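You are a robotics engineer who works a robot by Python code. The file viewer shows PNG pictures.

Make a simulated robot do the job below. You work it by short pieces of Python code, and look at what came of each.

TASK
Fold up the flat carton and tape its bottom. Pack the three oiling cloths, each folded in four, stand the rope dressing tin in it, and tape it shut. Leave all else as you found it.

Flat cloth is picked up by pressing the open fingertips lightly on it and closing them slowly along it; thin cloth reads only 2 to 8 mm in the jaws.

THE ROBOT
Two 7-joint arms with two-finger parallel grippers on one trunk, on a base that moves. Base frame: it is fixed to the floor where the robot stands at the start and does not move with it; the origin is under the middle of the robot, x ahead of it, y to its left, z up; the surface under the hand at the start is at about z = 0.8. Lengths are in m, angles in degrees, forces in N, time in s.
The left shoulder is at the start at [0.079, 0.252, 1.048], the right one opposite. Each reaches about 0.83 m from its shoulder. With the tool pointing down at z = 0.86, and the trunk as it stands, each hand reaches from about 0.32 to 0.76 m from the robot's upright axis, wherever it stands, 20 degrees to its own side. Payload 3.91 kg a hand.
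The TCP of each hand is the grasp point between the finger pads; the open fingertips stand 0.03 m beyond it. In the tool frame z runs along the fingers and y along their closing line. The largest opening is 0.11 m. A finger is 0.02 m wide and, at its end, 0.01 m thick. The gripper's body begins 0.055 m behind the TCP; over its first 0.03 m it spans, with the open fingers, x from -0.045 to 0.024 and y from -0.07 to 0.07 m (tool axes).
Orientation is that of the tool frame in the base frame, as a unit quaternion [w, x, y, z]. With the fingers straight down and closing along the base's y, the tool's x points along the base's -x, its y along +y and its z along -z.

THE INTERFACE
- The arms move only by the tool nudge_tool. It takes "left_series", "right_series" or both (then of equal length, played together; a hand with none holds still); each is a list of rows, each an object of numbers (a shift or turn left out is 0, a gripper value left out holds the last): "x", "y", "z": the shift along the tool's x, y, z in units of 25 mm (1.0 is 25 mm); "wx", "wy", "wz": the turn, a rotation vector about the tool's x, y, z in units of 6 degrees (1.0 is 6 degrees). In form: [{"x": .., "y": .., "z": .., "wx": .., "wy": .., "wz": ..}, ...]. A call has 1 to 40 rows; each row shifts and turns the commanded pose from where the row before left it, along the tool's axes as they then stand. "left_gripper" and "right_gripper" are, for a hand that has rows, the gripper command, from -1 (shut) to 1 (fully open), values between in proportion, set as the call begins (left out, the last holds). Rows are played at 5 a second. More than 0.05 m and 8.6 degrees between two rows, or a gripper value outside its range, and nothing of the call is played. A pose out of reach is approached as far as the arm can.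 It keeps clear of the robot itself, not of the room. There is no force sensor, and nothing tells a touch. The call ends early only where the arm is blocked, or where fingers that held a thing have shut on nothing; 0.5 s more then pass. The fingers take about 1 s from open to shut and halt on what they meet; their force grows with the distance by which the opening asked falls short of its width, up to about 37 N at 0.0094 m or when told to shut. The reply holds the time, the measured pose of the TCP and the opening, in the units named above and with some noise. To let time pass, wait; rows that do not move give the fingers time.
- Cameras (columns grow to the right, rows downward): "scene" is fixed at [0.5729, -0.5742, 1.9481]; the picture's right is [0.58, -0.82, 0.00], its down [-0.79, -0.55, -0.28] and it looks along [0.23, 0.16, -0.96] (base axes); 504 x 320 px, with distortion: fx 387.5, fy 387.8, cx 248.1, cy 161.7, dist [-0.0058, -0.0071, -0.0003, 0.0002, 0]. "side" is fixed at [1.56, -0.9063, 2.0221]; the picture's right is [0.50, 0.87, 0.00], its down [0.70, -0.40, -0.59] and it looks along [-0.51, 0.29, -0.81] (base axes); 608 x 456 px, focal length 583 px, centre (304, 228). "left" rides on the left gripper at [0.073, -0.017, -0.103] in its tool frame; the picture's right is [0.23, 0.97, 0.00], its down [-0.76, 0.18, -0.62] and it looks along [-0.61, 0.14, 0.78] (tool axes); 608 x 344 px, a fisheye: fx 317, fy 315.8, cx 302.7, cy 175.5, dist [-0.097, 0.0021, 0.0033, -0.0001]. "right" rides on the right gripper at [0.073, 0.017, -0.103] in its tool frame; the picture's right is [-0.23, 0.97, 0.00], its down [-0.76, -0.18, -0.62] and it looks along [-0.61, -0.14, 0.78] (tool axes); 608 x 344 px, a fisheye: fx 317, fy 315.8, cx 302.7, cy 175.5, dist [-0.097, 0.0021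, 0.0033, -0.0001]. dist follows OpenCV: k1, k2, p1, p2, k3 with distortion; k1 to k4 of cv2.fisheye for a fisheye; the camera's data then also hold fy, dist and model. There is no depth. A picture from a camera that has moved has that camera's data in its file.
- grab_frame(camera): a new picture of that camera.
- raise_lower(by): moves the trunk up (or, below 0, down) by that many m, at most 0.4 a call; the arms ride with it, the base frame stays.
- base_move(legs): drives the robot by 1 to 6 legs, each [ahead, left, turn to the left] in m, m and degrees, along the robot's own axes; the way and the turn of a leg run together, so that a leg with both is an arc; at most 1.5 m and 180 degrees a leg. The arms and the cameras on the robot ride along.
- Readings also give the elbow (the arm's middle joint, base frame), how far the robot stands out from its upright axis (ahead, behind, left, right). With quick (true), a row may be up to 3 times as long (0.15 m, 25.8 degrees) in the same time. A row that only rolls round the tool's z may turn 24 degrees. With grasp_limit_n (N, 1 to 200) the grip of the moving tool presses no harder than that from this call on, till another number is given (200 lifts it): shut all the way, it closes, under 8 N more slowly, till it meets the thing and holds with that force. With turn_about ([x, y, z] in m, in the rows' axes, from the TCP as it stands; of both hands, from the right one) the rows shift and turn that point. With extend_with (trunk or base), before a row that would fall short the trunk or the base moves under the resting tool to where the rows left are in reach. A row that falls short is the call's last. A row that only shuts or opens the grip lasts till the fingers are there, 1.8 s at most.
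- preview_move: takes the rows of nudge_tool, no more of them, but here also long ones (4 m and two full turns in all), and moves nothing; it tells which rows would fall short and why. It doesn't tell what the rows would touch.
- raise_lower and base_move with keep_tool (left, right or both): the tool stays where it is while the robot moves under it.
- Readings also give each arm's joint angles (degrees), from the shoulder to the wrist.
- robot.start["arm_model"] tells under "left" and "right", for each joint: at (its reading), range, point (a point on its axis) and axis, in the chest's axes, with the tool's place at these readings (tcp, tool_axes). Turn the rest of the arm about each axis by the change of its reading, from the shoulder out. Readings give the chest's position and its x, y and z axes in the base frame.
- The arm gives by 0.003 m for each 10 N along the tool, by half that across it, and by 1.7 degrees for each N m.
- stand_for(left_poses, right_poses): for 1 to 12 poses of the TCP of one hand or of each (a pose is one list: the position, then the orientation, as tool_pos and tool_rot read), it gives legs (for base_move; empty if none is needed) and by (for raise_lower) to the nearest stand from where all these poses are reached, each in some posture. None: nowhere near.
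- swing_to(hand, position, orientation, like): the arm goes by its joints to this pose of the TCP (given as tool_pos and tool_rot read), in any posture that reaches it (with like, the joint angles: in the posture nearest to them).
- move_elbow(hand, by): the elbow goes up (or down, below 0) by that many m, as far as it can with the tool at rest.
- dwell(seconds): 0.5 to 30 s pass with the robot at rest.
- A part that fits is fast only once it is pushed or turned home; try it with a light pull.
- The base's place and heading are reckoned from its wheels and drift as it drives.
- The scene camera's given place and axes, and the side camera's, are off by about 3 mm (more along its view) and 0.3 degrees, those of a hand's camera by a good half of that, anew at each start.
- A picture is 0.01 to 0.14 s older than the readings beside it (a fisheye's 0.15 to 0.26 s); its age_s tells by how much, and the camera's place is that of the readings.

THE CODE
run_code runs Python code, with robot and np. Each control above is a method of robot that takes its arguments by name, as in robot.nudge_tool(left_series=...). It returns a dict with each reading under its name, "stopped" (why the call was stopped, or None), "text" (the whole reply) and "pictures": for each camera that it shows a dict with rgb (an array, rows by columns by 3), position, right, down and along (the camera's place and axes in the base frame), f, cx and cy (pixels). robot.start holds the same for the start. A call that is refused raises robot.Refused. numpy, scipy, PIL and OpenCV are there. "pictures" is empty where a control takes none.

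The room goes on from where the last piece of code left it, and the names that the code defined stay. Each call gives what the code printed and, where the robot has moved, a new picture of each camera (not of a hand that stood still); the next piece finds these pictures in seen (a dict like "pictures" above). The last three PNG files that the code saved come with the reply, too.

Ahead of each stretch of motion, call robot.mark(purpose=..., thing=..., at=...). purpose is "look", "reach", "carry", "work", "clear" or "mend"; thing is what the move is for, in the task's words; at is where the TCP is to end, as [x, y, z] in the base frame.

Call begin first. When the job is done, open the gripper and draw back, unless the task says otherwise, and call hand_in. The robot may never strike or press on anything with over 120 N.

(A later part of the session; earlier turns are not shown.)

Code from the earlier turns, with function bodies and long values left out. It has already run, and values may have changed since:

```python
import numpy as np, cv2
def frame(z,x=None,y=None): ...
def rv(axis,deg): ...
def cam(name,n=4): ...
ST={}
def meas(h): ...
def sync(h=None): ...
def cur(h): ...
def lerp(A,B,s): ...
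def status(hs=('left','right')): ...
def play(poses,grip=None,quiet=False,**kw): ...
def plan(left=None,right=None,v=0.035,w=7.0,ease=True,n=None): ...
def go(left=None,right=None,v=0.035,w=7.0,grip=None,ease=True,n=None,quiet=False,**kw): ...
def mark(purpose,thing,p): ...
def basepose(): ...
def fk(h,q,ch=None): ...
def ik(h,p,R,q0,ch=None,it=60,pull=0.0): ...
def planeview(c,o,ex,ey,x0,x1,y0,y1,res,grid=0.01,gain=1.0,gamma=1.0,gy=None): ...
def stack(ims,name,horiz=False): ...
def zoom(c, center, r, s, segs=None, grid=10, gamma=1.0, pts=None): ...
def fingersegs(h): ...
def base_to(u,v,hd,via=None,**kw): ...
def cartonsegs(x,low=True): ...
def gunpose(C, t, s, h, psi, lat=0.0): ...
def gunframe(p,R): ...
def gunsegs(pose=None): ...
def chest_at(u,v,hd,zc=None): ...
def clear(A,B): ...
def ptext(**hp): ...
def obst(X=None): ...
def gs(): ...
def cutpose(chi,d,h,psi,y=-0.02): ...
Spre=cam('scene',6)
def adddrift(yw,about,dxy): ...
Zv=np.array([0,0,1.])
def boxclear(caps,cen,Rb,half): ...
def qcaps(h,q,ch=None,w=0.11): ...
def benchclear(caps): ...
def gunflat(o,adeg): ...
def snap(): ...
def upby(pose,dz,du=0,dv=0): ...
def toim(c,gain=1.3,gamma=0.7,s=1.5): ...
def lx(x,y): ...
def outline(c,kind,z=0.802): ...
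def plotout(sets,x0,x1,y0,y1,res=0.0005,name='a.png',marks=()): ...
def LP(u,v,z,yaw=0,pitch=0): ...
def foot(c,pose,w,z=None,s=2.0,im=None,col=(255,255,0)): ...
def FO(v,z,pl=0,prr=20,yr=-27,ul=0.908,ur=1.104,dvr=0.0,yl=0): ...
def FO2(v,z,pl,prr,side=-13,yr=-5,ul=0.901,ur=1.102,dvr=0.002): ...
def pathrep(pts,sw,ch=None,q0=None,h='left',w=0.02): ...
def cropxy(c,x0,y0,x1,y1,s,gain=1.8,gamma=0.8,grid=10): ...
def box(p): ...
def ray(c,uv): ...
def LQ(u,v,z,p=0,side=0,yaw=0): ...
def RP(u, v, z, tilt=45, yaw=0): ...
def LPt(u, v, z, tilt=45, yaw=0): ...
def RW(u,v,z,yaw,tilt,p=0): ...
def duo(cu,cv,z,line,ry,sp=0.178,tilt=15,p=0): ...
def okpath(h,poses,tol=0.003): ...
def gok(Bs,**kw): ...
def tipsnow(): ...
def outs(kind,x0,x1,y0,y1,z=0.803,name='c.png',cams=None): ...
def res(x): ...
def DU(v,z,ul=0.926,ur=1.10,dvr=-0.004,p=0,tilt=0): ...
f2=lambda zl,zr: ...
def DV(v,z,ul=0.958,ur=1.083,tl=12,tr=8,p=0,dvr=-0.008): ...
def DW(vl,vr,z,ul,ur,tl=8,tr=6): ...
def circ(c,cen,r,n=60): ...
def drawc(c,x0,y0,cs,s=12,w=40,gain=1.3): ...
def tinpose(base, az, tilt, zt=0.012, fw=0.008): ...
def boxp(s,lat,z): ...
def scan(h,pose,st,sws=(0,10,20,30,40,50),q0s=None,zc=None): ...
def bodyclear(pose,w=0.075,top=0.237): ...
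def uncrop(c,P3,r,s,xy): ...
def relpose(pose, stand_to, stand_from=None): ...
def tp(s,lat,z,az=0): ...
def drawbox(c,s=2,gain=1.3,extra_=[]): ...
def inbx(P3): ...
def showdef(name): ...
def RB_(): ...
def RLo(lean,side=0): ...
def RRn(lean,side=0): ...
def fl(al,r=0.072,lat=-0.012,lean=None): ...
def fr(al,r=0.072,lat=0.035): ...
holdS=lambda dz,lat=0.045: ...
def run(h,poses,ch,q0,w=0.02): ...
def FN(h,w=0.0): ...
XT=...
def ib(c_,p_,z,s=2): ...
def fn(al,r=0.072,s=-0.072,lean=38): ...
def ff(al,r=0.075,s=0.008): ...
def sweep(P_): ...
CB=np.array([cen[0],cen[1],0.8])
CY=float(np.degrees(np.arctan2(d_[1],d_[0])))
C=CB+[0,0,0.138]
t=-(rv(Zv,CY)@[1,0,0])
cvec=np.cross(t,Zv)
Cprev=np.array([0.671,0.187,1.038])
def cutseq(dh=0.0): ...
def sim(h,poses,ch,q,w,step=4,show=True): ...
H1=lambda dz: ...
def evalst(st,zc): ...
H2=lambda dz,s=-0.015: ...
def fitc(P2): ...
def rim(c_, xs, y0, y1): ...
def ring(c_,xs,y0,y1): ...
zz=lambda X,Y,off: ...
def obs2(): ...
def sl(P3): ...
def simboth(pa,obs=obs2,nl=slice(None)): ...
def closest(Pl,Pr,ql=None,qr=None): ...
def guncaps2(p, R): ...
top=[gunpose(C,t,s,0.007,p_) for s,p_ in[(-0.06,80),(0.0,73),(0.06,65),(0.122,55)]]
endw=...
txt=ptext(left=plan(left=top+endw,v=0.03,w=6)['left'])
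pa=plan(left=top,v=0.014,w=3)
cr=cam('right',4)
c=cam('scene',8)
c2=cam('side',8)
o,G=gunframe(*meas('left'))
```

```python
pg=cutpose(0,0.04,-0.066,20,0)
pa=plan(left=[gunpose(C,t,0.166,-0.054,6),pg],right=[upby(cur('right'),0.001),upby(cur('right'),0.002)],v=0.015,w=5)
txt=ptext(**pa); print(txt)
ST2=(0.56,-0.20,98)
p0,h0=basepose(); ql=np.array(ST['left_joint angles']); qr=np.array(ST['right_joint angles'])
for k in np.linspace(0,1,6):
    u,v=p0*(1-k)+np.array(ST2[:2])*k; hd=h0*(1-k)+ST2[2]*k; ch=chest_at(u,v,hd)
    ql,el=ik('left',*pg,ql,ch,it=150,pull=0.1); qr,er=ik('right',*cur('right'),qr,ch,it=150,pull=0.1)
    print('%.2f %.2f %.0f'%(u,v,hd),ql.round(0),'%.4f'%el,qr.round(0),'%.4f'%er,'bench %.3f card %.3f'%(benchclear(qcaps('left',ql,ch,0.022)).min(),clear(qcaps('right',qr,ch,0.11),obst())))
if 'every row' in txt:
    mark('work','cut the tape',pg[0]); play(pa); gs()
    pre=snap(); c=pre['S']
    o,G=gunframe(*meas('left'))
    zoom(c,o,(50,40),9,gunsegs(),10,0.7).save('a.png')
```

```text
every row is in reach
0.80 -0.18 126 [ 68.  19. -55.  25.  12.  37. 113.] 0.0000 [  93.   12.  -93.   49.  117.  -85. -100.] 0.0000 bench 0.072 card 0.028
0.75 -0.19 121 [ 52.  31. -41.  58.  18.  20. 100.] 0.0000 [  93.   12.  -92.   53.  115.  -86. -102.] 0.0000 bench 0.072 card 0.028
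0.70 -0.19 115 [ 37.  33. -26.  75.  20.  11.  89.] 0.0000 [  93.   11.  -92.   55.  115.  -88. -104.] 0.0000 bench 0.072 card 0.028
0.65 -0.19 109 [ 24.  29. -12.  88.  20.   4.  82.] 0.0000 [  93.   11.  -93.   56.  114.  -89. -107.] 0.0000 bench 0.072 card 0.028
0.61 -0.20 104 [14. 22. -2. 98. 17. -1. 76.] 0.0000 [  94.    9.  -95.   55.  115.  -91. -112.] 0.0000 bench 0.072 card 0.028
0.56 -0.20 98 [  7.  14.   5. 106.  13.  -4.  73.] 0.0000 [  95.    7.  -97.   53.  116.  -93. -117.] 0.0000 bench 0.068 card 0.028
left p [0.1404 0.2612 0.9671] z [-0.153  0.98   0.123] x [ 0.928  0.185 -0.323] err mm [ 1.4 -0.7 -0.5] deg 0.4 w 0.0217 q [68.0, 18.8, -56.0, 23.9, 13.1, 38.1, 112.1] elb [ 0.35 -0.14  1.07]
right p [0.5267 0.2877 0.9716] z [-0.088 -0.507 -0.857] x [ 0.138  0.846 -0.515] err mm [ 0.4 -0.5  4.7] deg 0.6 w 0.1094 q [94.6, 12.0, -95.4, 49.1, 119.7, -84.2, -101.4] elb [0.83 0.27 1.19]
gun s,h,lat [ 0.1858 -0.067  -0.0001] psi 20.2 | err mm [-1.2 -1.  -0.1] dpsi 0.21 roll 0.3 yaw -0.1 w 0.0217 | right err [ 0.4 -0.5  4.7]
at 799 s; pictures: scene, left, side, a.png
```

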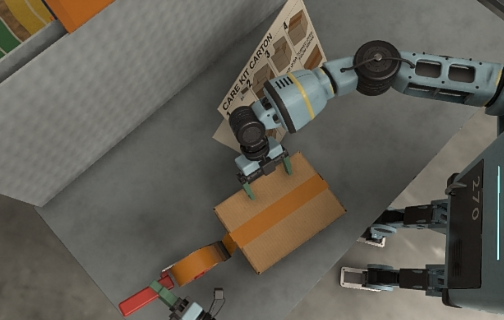

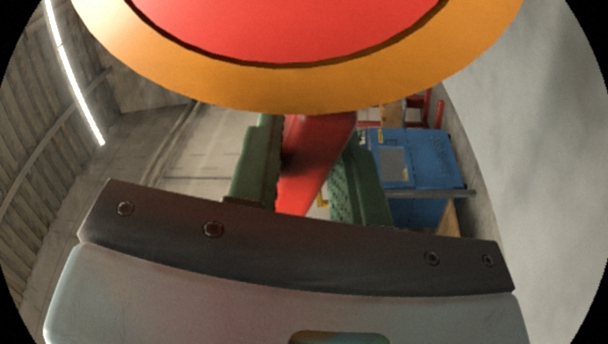

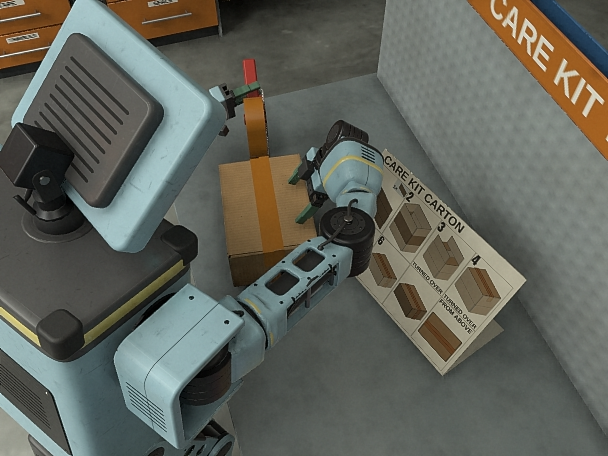

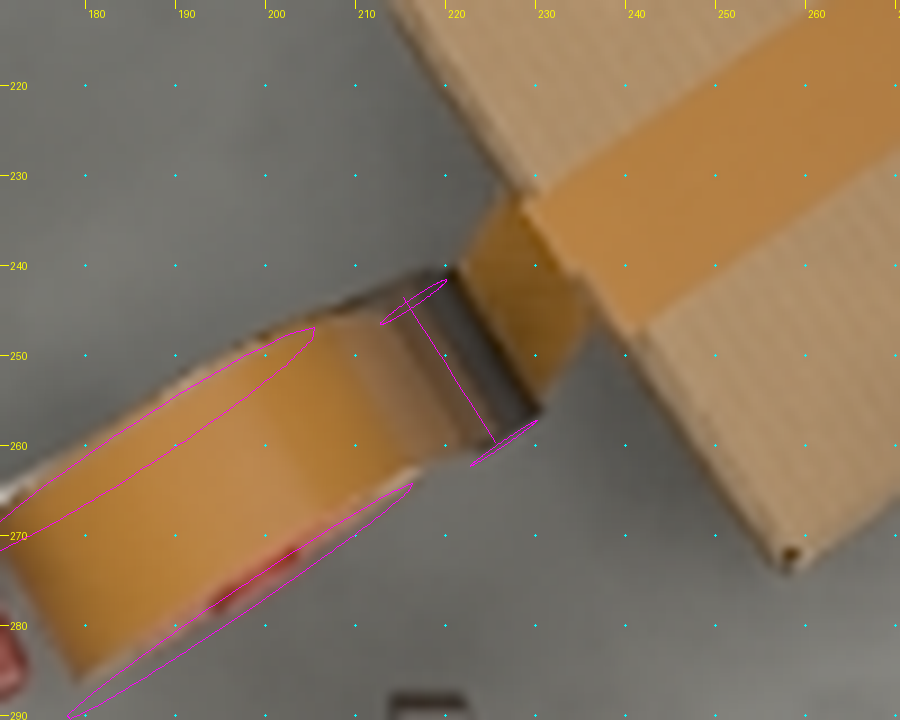

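```python
c=cam('scene',16); c2=cam('side',10)
print(c['position'])
W_=lambda lat,h,s=0.1415:C+s*t+lat*cvec+h*Zv
segs=[(W_(-0.024,h),W_(0.024,h)) for h in (0,-0.055)]
stack([zoom(c,W_(0,-0.03,0.155),(24,24),18,None,5,0.7),zoom(c,W_(0,-0.03,0.155),(24,24),18,segs,5,0.7)],'a.png',True)
stack([zoom(Spre,Cprev+0.16*t-[0,0,0.04],(30,30),14,None,5,0.7),zoom(c2,W_(0,0,0.16),(30,30),14,None,5,0.7)],'b.png',True)
cr=cam('right',6); zoom(cr,(130,185),(70,50),8,None,10,0.6).save('c.png')
```

```text
[0.3271 0.1515 1.9481]
at 799 s; pictures: a.png, b.png, c.png
```

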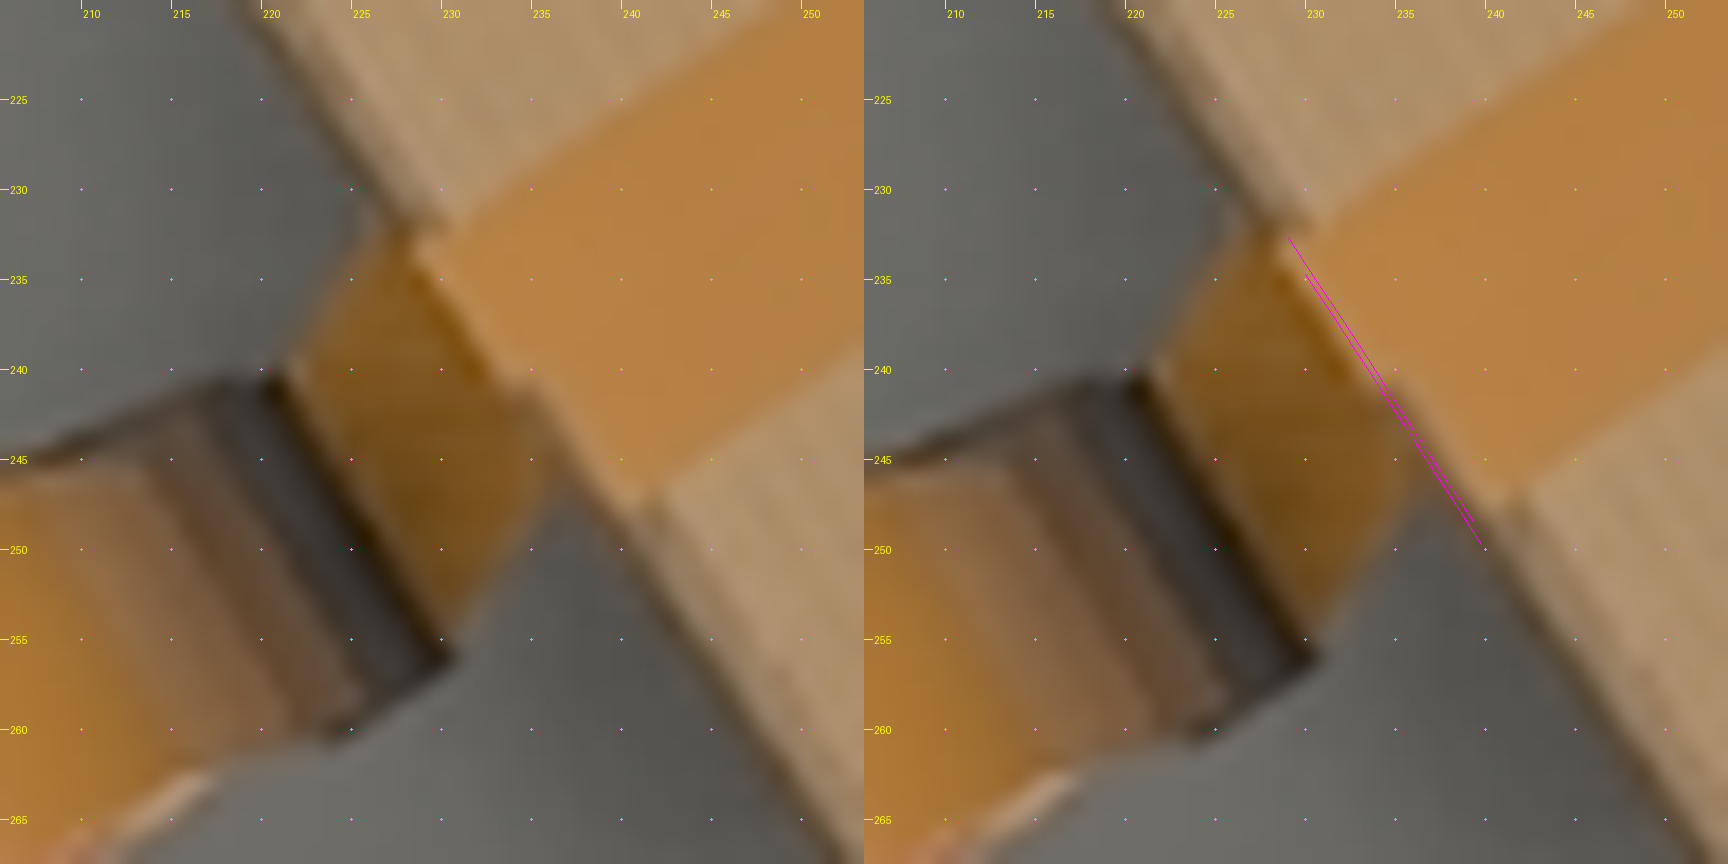

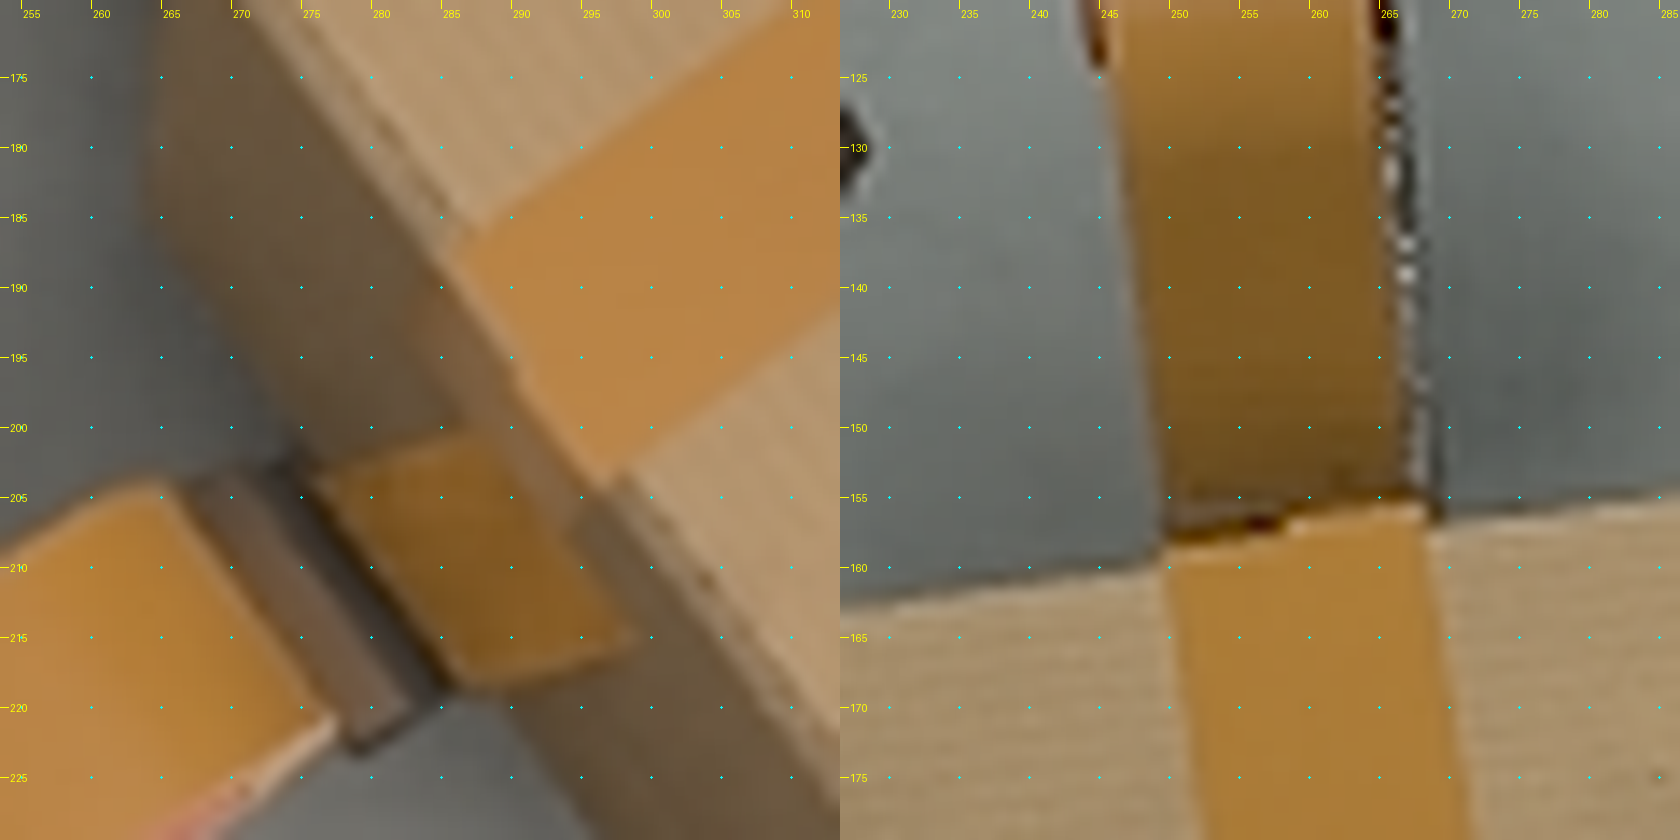

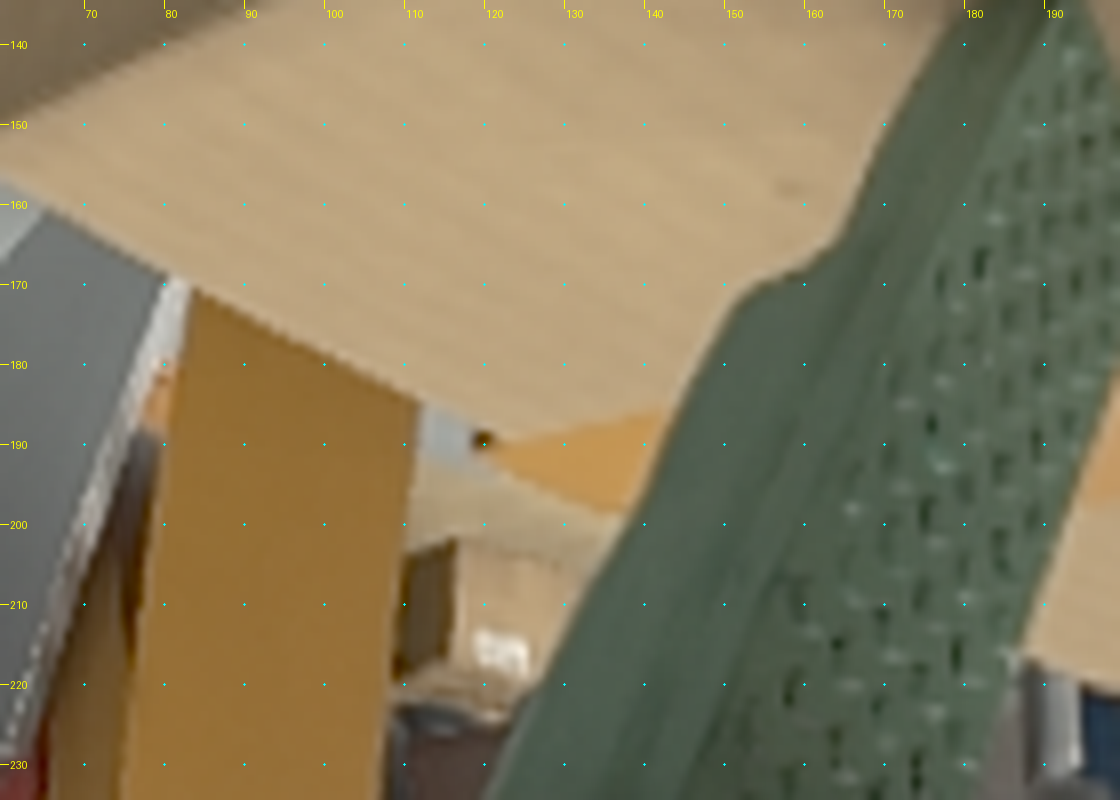

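```python
pre=snap()
mark('work','cut the tape',cur('left')[0])
base_to(*ST2,keep_tool='both'); gs()
c=cam('scene',8)
o,G=gunframe(*meas('left'))
zoom(c,(230,230),(125,90),5,gunsegs()+fingersegs('right')+cartonsegs(XT,False),10,0.7).save('a.png')
```

```text
base (array([ 0.5657, -0.1984]), np.float64(97.22487374005374)) [0.64, 0.28, 0.41, 0.34]
left p [0.1483 0.2668 0.9663] z [-0.141  0.983  0.12 ] x [ 0.932  0.173 -0.319] err mm [0. 0. 0.] deg 0.0 w 0.0217 q [6.6, 14.8, 4.9, 105.6, 12.8, -3.5, 73.8] elb [ 0.23 -0.22  0.92]
right p [0.5359 0.2897 0.9708] z [-0.096 -0.509 -0.856] x [ 0.154  0.842 -0.518] err mm [0. 0. 0.] deg 0.0 w 0.1094 q [95.3, 7.1, -97.6, 53.4, 117.2, -92.9, -117.4] elb [0.78 0.19 1.19]
gun s,h,lat [ 0.1785 -0.0671  0.0044] psi 19.9 | err mm [0. 0. 0.] dpsi 0.00 roll 0.2 yaw -0.8 w 0.0217 | right err [0. 0. 0.]
at 804 s; pictures: scene, right, left, side, a.png
```

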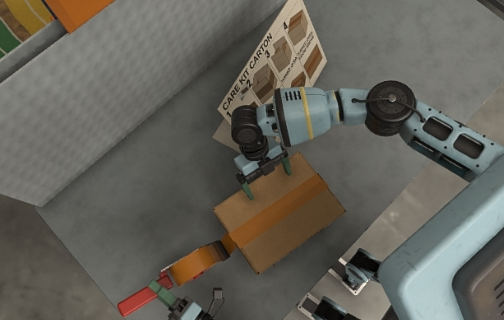

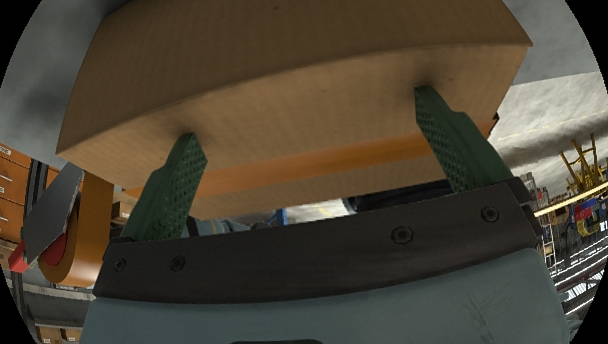

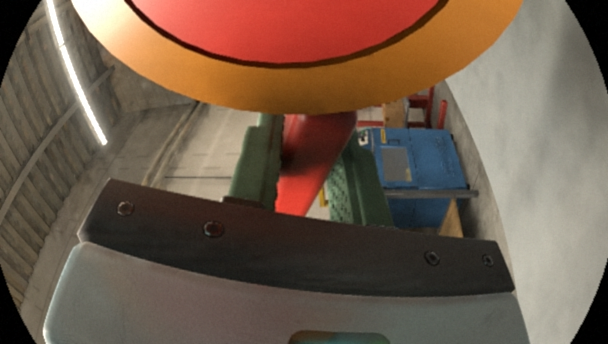

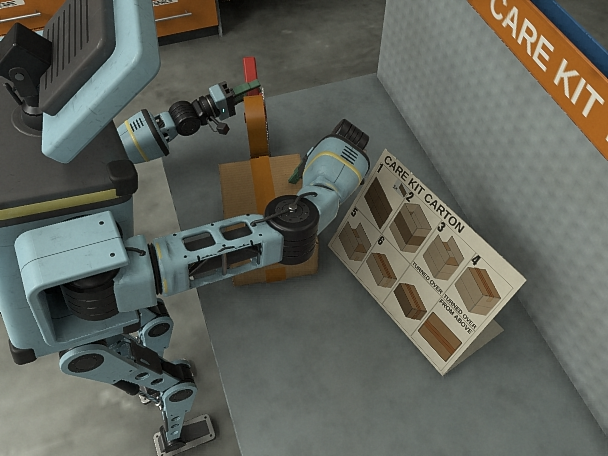

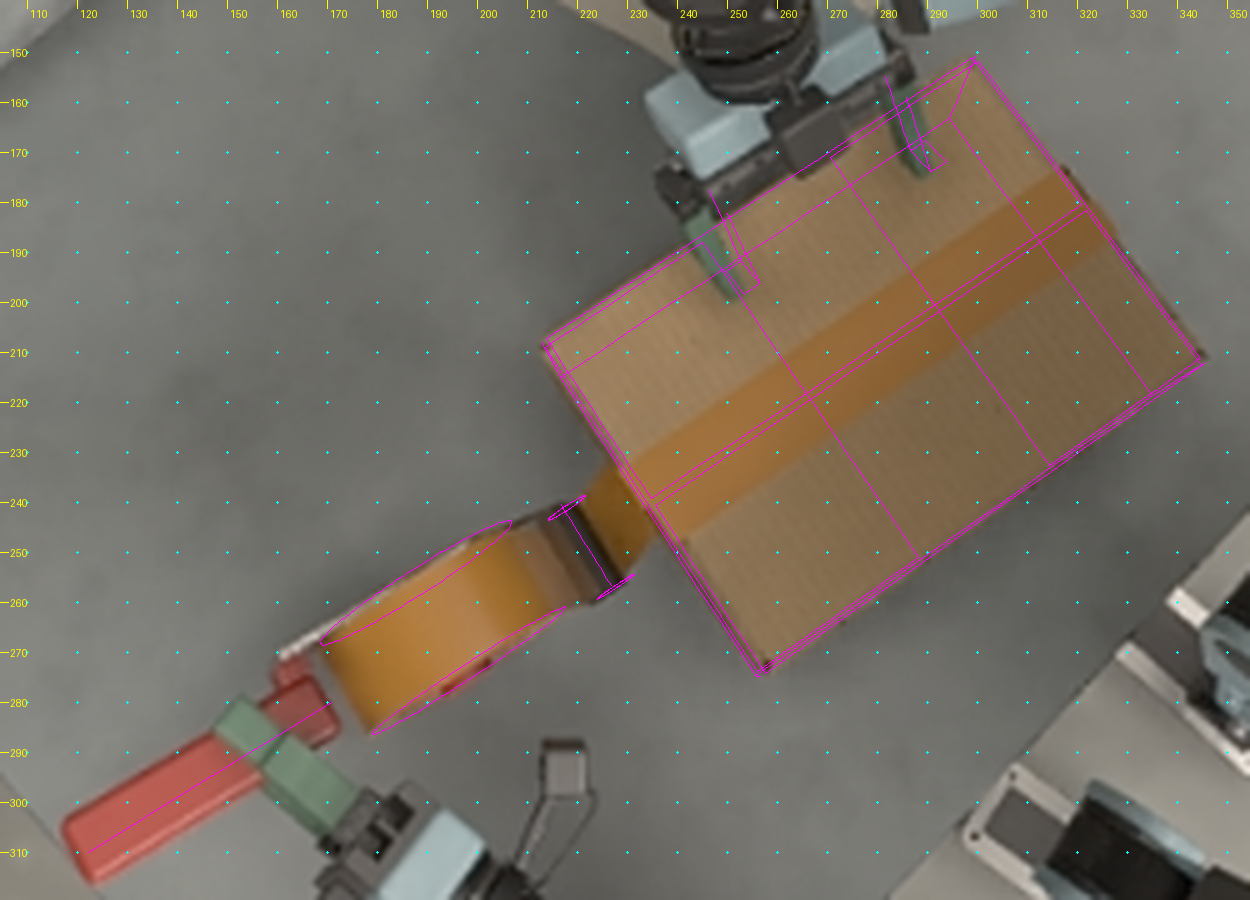

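```python
adddrift(0.4,(0.33,0.25),(0.0052*t-0.0012*cvec)[:2]); sync(); gs()
seq2=[cutpose(25,0.038,-0.078,27,-0.002),cutpose(50,0.038,-0.087,38,-0.004),cutpose(72,0.037,-0.096,52,-0.005),cutpose(88,0.036,-0.101,65,-0.005),cutpose(88,0.036,-0.108,85,-0.005)]
pa=plan(left=seq2,w=6); print(len(pa['left']),ptext(**pa))
M=simboth(pa,obst)
cb=(CB+[0,0,0.069],rv(Zv,CY),np.array([0.142,0.102,0.069]))
print([round(float(boxclear(guncaps2(*P_),*cb).min()),3) for P_ in pa['left']])
print([round(float(benchclear(guncaps2(*P_)).min()),3) for P_ in pa['left']])
anchor=C+0.1415*t+0.012*cvec-0.054*Zv
for P_ in [cur('left')]+seq2:
    o,G=gunframe(*P_); print((G.T@(anchor-o)).round(3))
anchor0=C+0.148*t-0.012*cvec-0.054*Zv
print('before:')
for P_ in cutseq(0):
    o,G=gunframe(*P_); print((G.T@(anchor0-o)).round(3))
```

```text
gun s,h,lat [ 0.1837 -0.0671  0.0031] psi 19.9 | err mm [0. 0. 0.] dpsi 0.00 roll 0.2 yaw -0.4 w 0.0217 | right err [0. 0. 0.]
21 every row is in reach
mutual, L-obs, R-card, bench, -e [ 0.09   0.294  0.029  0.015 -0.   ] [ 58.  43. -63.  69.  -6.  88.  77.] [  96.    7.  -99.   53.  118.  -92. -118.]
[0.024, 0.021, 0.02, 0.02, 0.021, 0.016, 0.013, 0.011, 0.01, 0.009, 0.007, 0.006, 0.005, 0.005, 0.006, 0.006, 0.006, 0.006, 0.006, 0.005, 0.005]
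[0.055, 0.052, 0.049, 0.047, 0.044, 0.042, 0.04, 0.038, 0.036, 0.034, 0.031, 0.029, 0.028, 0.026, 0.024, 0.023, 0.022, 0.018, 0.015, 0.015, 0.015]
[-0.035  0.027  0.009]
[-0.019  0.037  0.031]
[0.008 0.036 0.044]
[0.035 0.023 0.046]
[0.049 0.006 0.042]
[ 0.055 -0.011  0.042]
before:
[-0.032  0.026 -0.012]
[-0.021  0.04   0.013]
[0.004 0.042 0.032]
[0.034 0.032 0.04 ]
[0.049 0.016 0.038]
[ 0.061 -0.001  0.038]
at 804 s; pictures: scene, side
```

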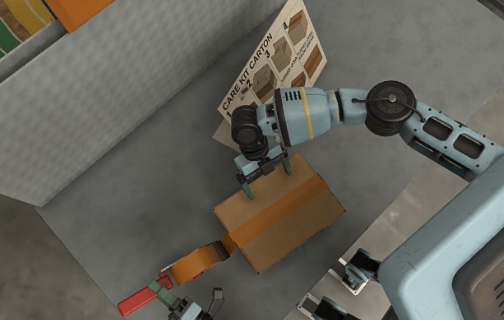

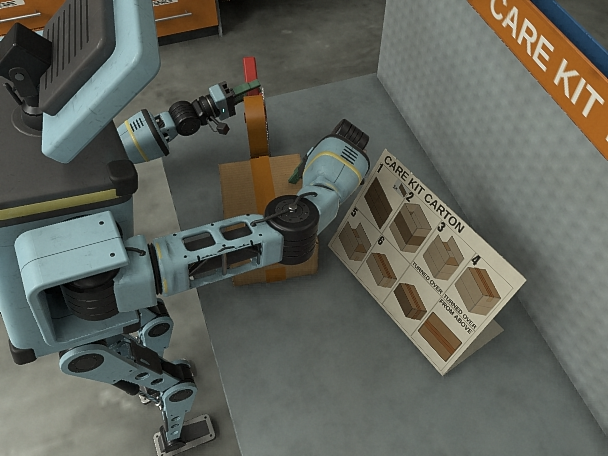

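```python
seq2=[cutpose(25,0.039,-0.078,27,0.0),cutpose(50,0.040,-0.087,38,0.0),cutpose(72,0.039,-0.096,52,0.0),cutpose(88,0.038,-0.101,65,0.0),cutpose(88,0.038,-0.108,85,0.0)]
pr=cur('right')
mark('work','cut the tape',seq2[-1][0])
pa=plan(left=seq2[:4],right=[upby(pr,-0.002)]*4,w=6)
ok=play(pa); gs()
c=cam('scene',10); c2=cam('side',8); cr=cam('right',4)
o,G=gunframe(*meas('left'))
stack([zoom(c,o,(40,40),10,None,10,0.7),zoom(c2,o+[0,0,0.08],(50,50),8,None,10,0.7)],'a.png',True)
toim(cr,1.6,0.8,2).save('b.png')
```

```text
left p [0.3118 0.2999 1.0273] z [0.948 0.013 0.317] x [ 0.291 -0.436 -0.852] err mm [ 0.   0.3 -0.9] deg 0.5 w 0.0217 q [63.6, 32.9, -62.0, 52.0, -8.3, 87.7, 98.3] elb [0.12 0.01 1.06]
right p [0.5304 0.2914 0.971 ] z [-0.092 -0.512 -0.854] x [ 0.148  0.841 -0.52 ] err mm [0.1 0.5 2.2] deg 0.2 w 0.1094 q [95.3, 7.0, -97.4, 53.3, 117.1, -93.1, -117.4] elb [0.78 0.19 1.19]
gun s,h,lat [ 0.1837 -0.1022  0.0016] psi 88.7 | err mm [-1.3 -1.2  1.6] dpsi -0.41 roll 0.4 yaw -87.9 w 0.0217 | right err [0.1 0.5 2.2]
at 809 s; pictures: scene, left, side, a.png, b.png
```

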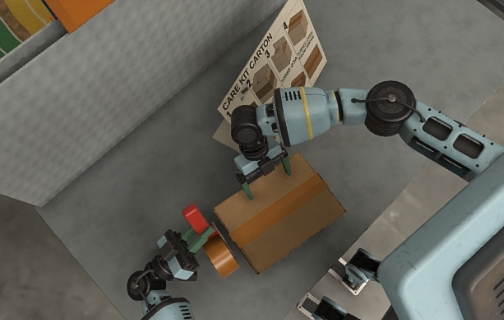

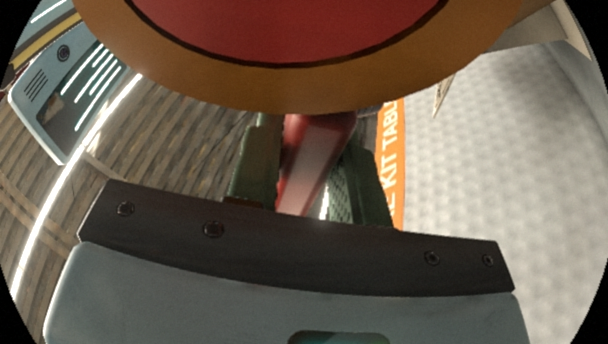

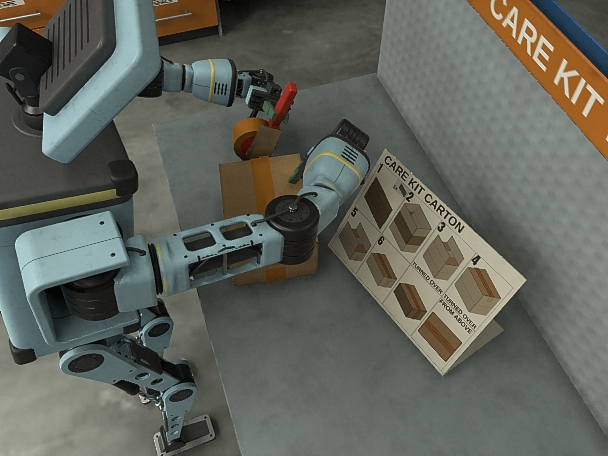

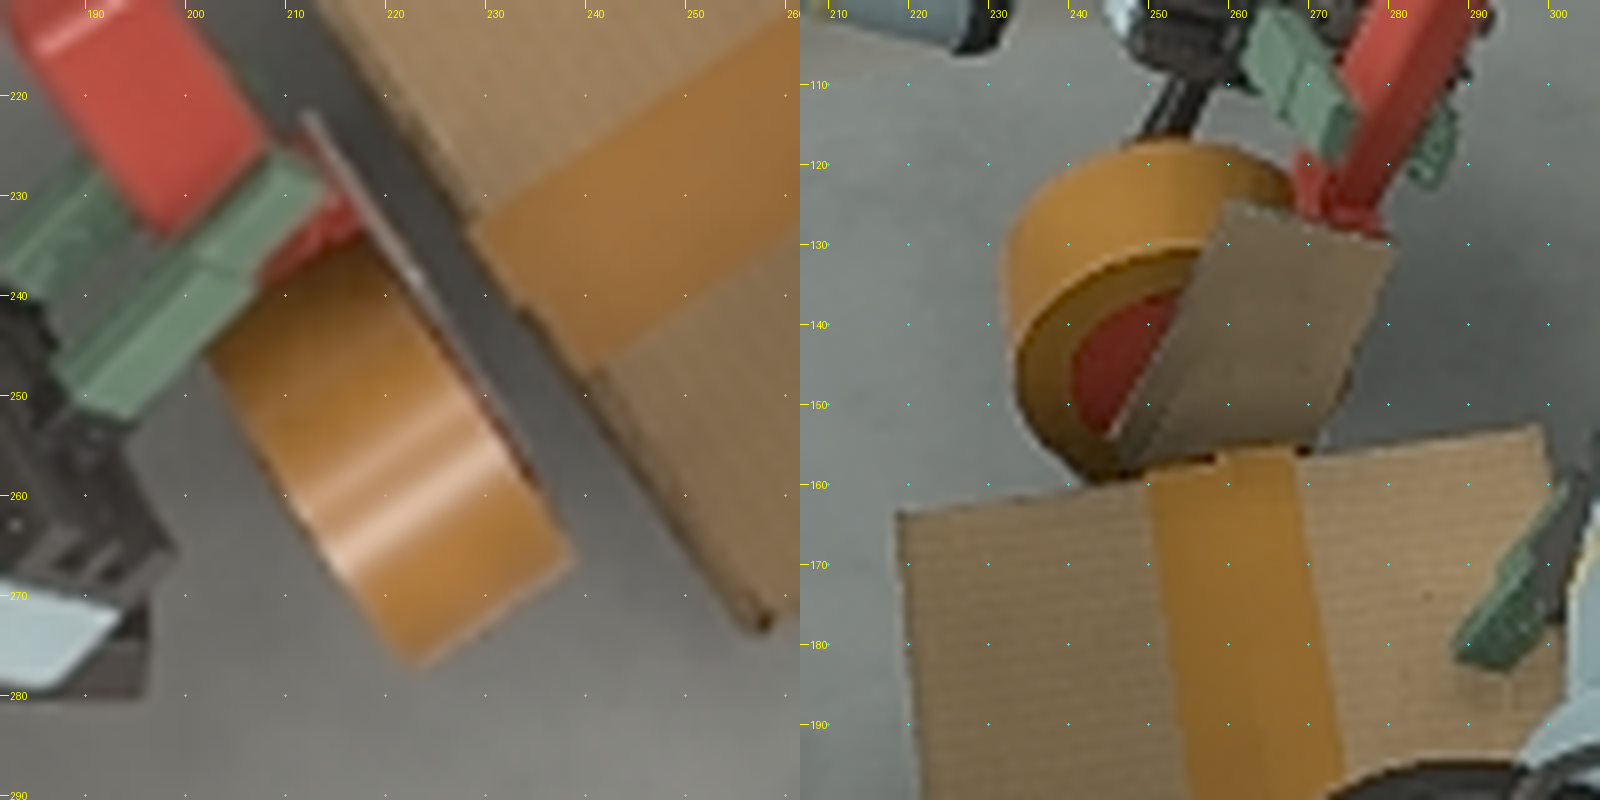

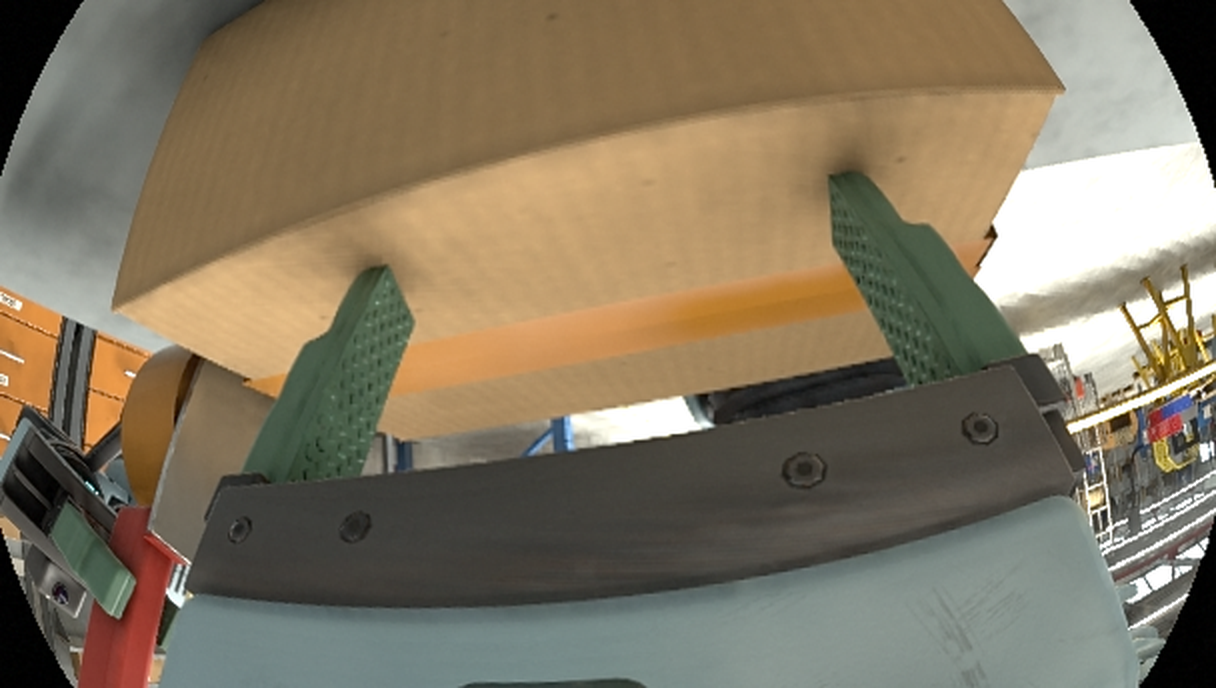

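```python
ST3=(0.55,-0.16,70)
ro2=np.array([0.3966-0.006,0.357+0.012,0.829]); HOME=gunflat(ro2,107.02); print(HOME[0])
hov=relpose(upby(HOME,0.165,-0.01,-0.03),ST3); print(hov[0],gunframe(*hov)[0])
P1=cutpose(72,0.058,-0.092,54,0.0); P2=cutpose(42,0.085,-0.065,30,0.0); P3_=cutpose(18,0.11,-0.025,12,0.0)
P4=lerp(P3_,hov,0.5)
pr=cur('right'); rest=(np.array([0.72,0.17,1.07]),rv(Zv,-60)@frame(-Zv,x=[0,1,0]))
r1=upby(pr,0.03,0,-0.003); r2=upby(pr,0.075,0.02,-0.04)
pa=plan(left=[P1,P2,P3_,P4,hov],right=[r1,r2,lerp(r2,rest,0.4),lerp(r2,rest,0.8),rest],v=0.035,w=7.5)
txt=ptext(**pa); print(len(pa['left']),txt)
M=simboth(pa,obst); print(M[:,0].round(2))
print([round(float(boxclear(guncaps2(*P_),*cb).min()),3) for P_ in pa['left']])
q=np.array(ST['left_joint angles'])
for i,P_ in enumerate(pa['left']):
    q,e=ik('left',*P_,q,pull=0.1)
    if i%3==0: print(i,q.round(),round(e,3))
print(q.round()); sim('left',[upby(HOME,0.165,-0.01,-0.03),upby(HOME,0.05),HOME],chest_at(*ST3),q,0.022)
```

```text
[0.3616 0.5662 0.8403]
[0.0658 0.3286 1.0053] [0.1826 0.1672 0.994 ]
25 every row is in reach
mutual, L-obs, R-card, bench, -e [ 0.097  0.302  0.032  0.023 -0.   ] [ 85.  51. -72.  79.  60. -83.  64.] [ 115.   52. -100.  130.   96.  -85.  -35.]
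[0.1  0.1  0.11 0.12 0.14 0.15 0.17 0.19 0.22 0.25 0.28 0.3  0.32 0.34 0.36 0.38 0.38 0.38 0.38 0.38 0.38 0.38 0.38 0.38 0.38]
[0.012, 0.019, 0.025, 0.031, 0.037, 0.043, 0.051, 0.059, 0.066, 0.073, 0.081, 0.091, 0.098, 0.102, 0.107, 0.112, 0.116, 0.121, 0.125, 0.13, 0.134, 0.138, 0.142, 0.146, 0.149]
0 [ 63.  35. -62.  54.  -7.  84. 100.] 0.0
3 [ 59.  41. -60.  60.   0.  65. 105.] 0.0
6 [ 54.  47. -57.  67.  10.  47. 108.] 0.0
9 [ 43.  53. -47.  76.  26.  29. 103.] 0.0
12 [ 30.  55. -30.  86.  40.   9.  93.] 0.0
15 [ 46.  65. -47.  93.  47. -13.  92.] 0.0
18 [ 64.  66. -59.  93.  59. -39.  78.] 0.0
21 [ 75.  58. -63.  88.  60. -66.  70.] 0.0
24 [ 85.  51. -72.  79.  60. -83.  64.] 0.0
[ 85.  51. -72.  79.  60. -83.  64.]
   l [ 86  51 -73  79  61 -83  64] e0.000 bench 0.177 card 0.103 box 0.159 elb [0.17 0.24 1.18]
   l [ 78  41 -75  60  58 -68  60] e0.000 bench 0.062 card 0.071 box 0.108 elb [0.22 0.25 1.13]
   l [ 74  37 -75  52  56 -62  58] e0.000 bench 0.012 card 0.064 box 0.072 elb [0.24 0.25 1.11]
at 809 s; pictures: scene, side
```

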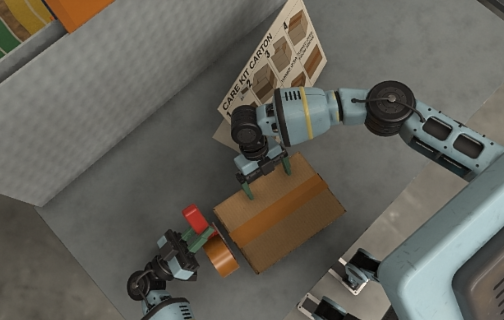

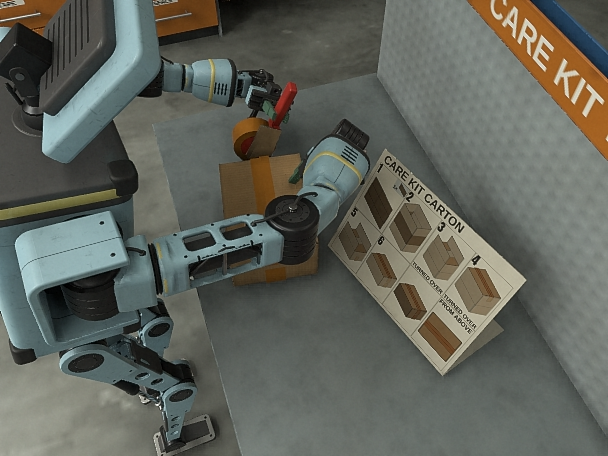

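```python
mark('carry','tape gun',HOME[0])
k=8
ok=play({h:pa[h][:k] for h in pa})
c=cam('scene',8); c2=cam('side',8); cr=cam('right',4)
stack([zoom(c,(255,220),(100,75),5,None,10,0.7),zoom(c2,(270,190),(70,100),3.75,None,10,0.7)],'a.png',True)
toim(cr,1.6,0.8,2).save('b.png')
```

```text
left p [0.1706 0.3634 1.0004] z [0.586 0.79  0.178] x [ 0.749 -0.445 -0.49 ] err mm [ 0.6 -1.   1.5] deg 0.4 w 0.0217 q [50.7, 48.7, -52.3, 69.6, 10.3, 39.8, 110.2] elb [ 0.06 -0.08  1.06]
right p [0.549  0.2534 1.0413] z [-0.091 -0.513 -0.854] x [ 0.15   0.84  -0.521] err mm [-0.2  0.6 -0. ] deg 0.3 w 0.1094 q [101.7, 16.6, -94.6, 73.8, 120.7, -93.3, -105.4] elb [0.83 0.19 1.23]
at 811 s; pictures: scene, right, left, side, a.png, b.png
```

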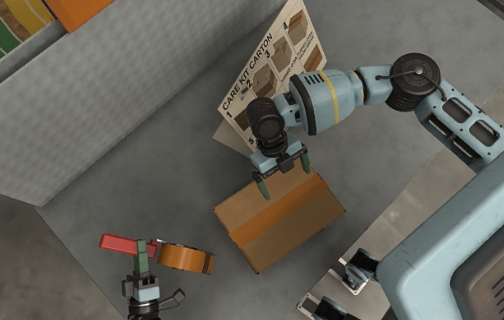

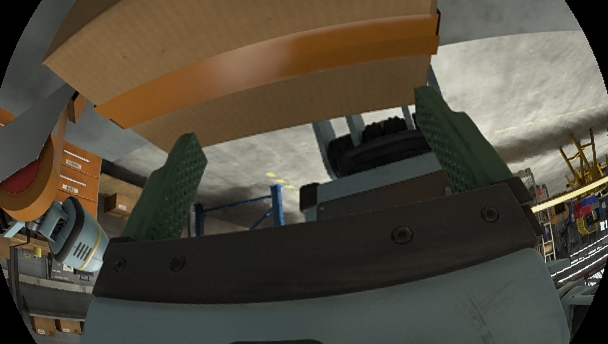

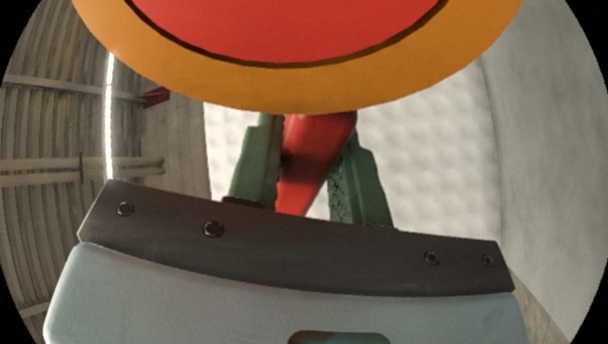

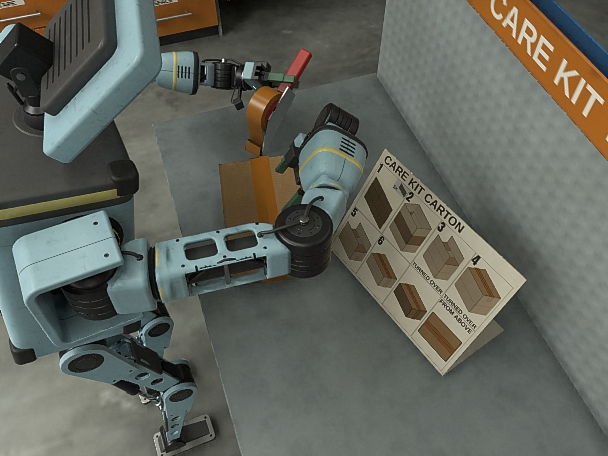

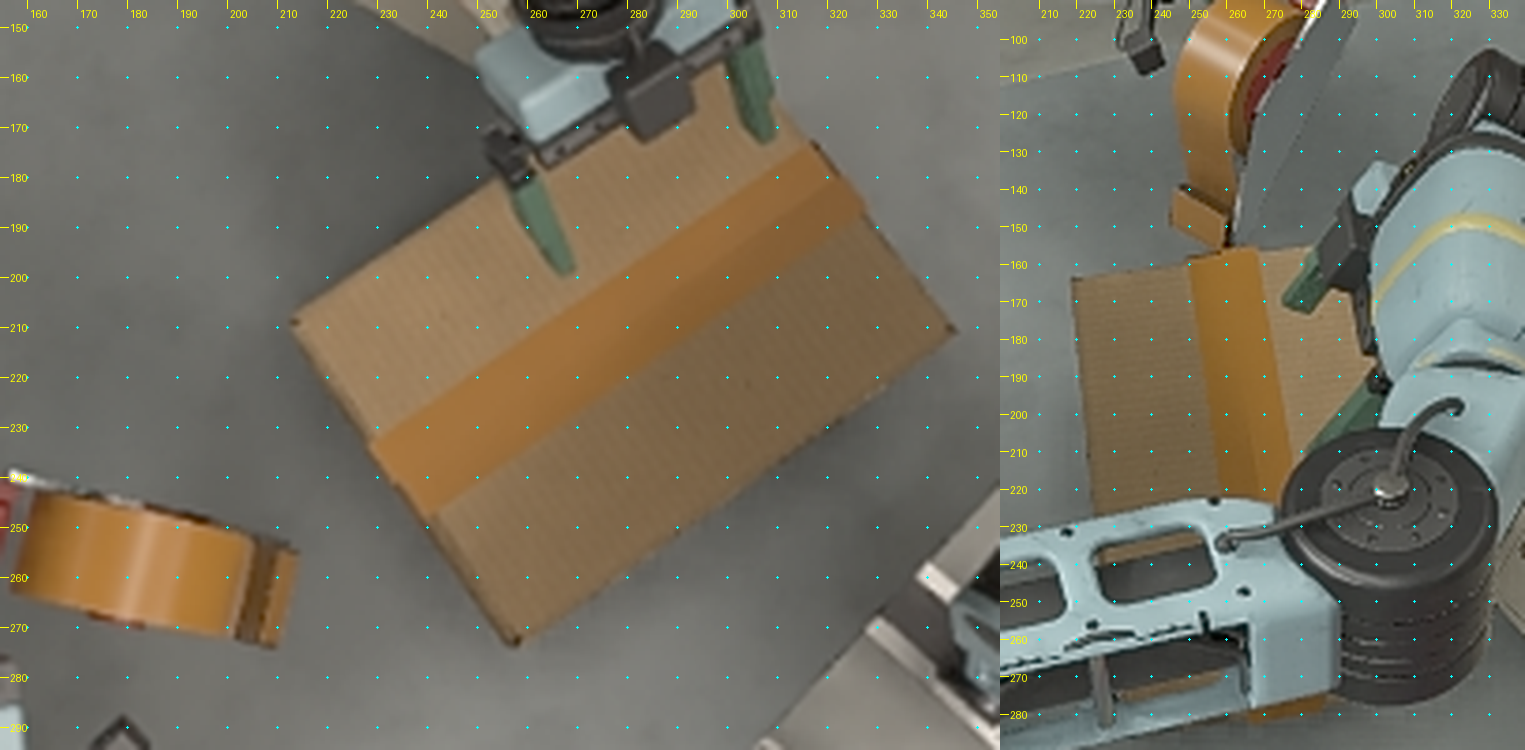

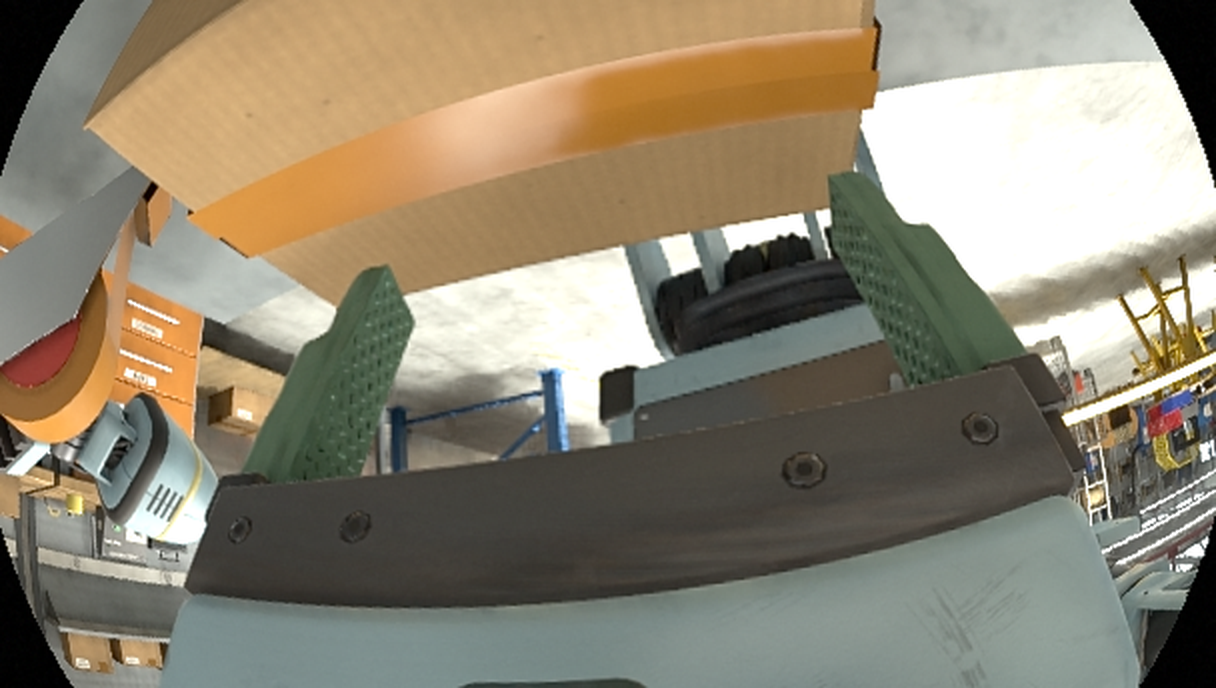

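```python
ok=play({h:pa[h][k:] for h in pa})
cl1=cam('left',4); cr1=cam('right',4); c=cam('scene',8); c2=cam('side',8)
ql=np.array(ST['left_joint angles']); qr=np.array(ST['right_joint angles']); NOW=(*basepose()[0],basepose()[1]); m=[]
for k_ in np.linspace(0,1,7):
    st=tuple(np.array(NOW)*(1-k_)+np.array(ST3)*k_); ch=chest_at(*st)
    a=qcaps('left',ql,ch,0.022)+guncaps2(*fk('left',ql,ch)[:2]); b=qcaps('right',qr,ch,0.11)
    m.append((clear(a,obst()),boxclear(a,*cb).min(),clear(b,obst()),boxclear(b,*cb).min()))
m=np.array(m); print(m.min(0).round(3))
stack([zoom(c,(280,212),(85,75),5,cartonsegs(XT,False),10,0.7),zoom(c2,(270,220),(65,75),5,None,10,0.7)],'a.png',True)
toim(cl1,1.2,0.8,2).save('b.png'); toim(cr1,1.6,0.8,2).save('c.png')
```

```text
left p [0.0658 0.3281 1.0065] z [-0.247  0.242 -0.938] x [ 0.657 -0.669 -0.346] err mm [-0.  -0.6  1.2] deg 0.4 w 0.0217 q [88.7, 51.5, -77.2, 79.6, 62.6, -81.7, 65.2] elb [ 0.04 -0.02  1.19]
right p [0.719  0.1705 1.0701] z [ 0.004 -0.001 -1.   ] x [0.867 0.499 0.004] err mm [-1.   0.5  0.1] deg 0.3 w 0.1094 q [120.6, 51.4, -105.8, 130.4, 97.3, -81.8, -35.2] elb [1.02 0.11 1.3 ]
[0.084 0.021 0.235 0.11 ]
at 815 s; pictures: scene, right, left, side, a.png, b.png, c.png
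```

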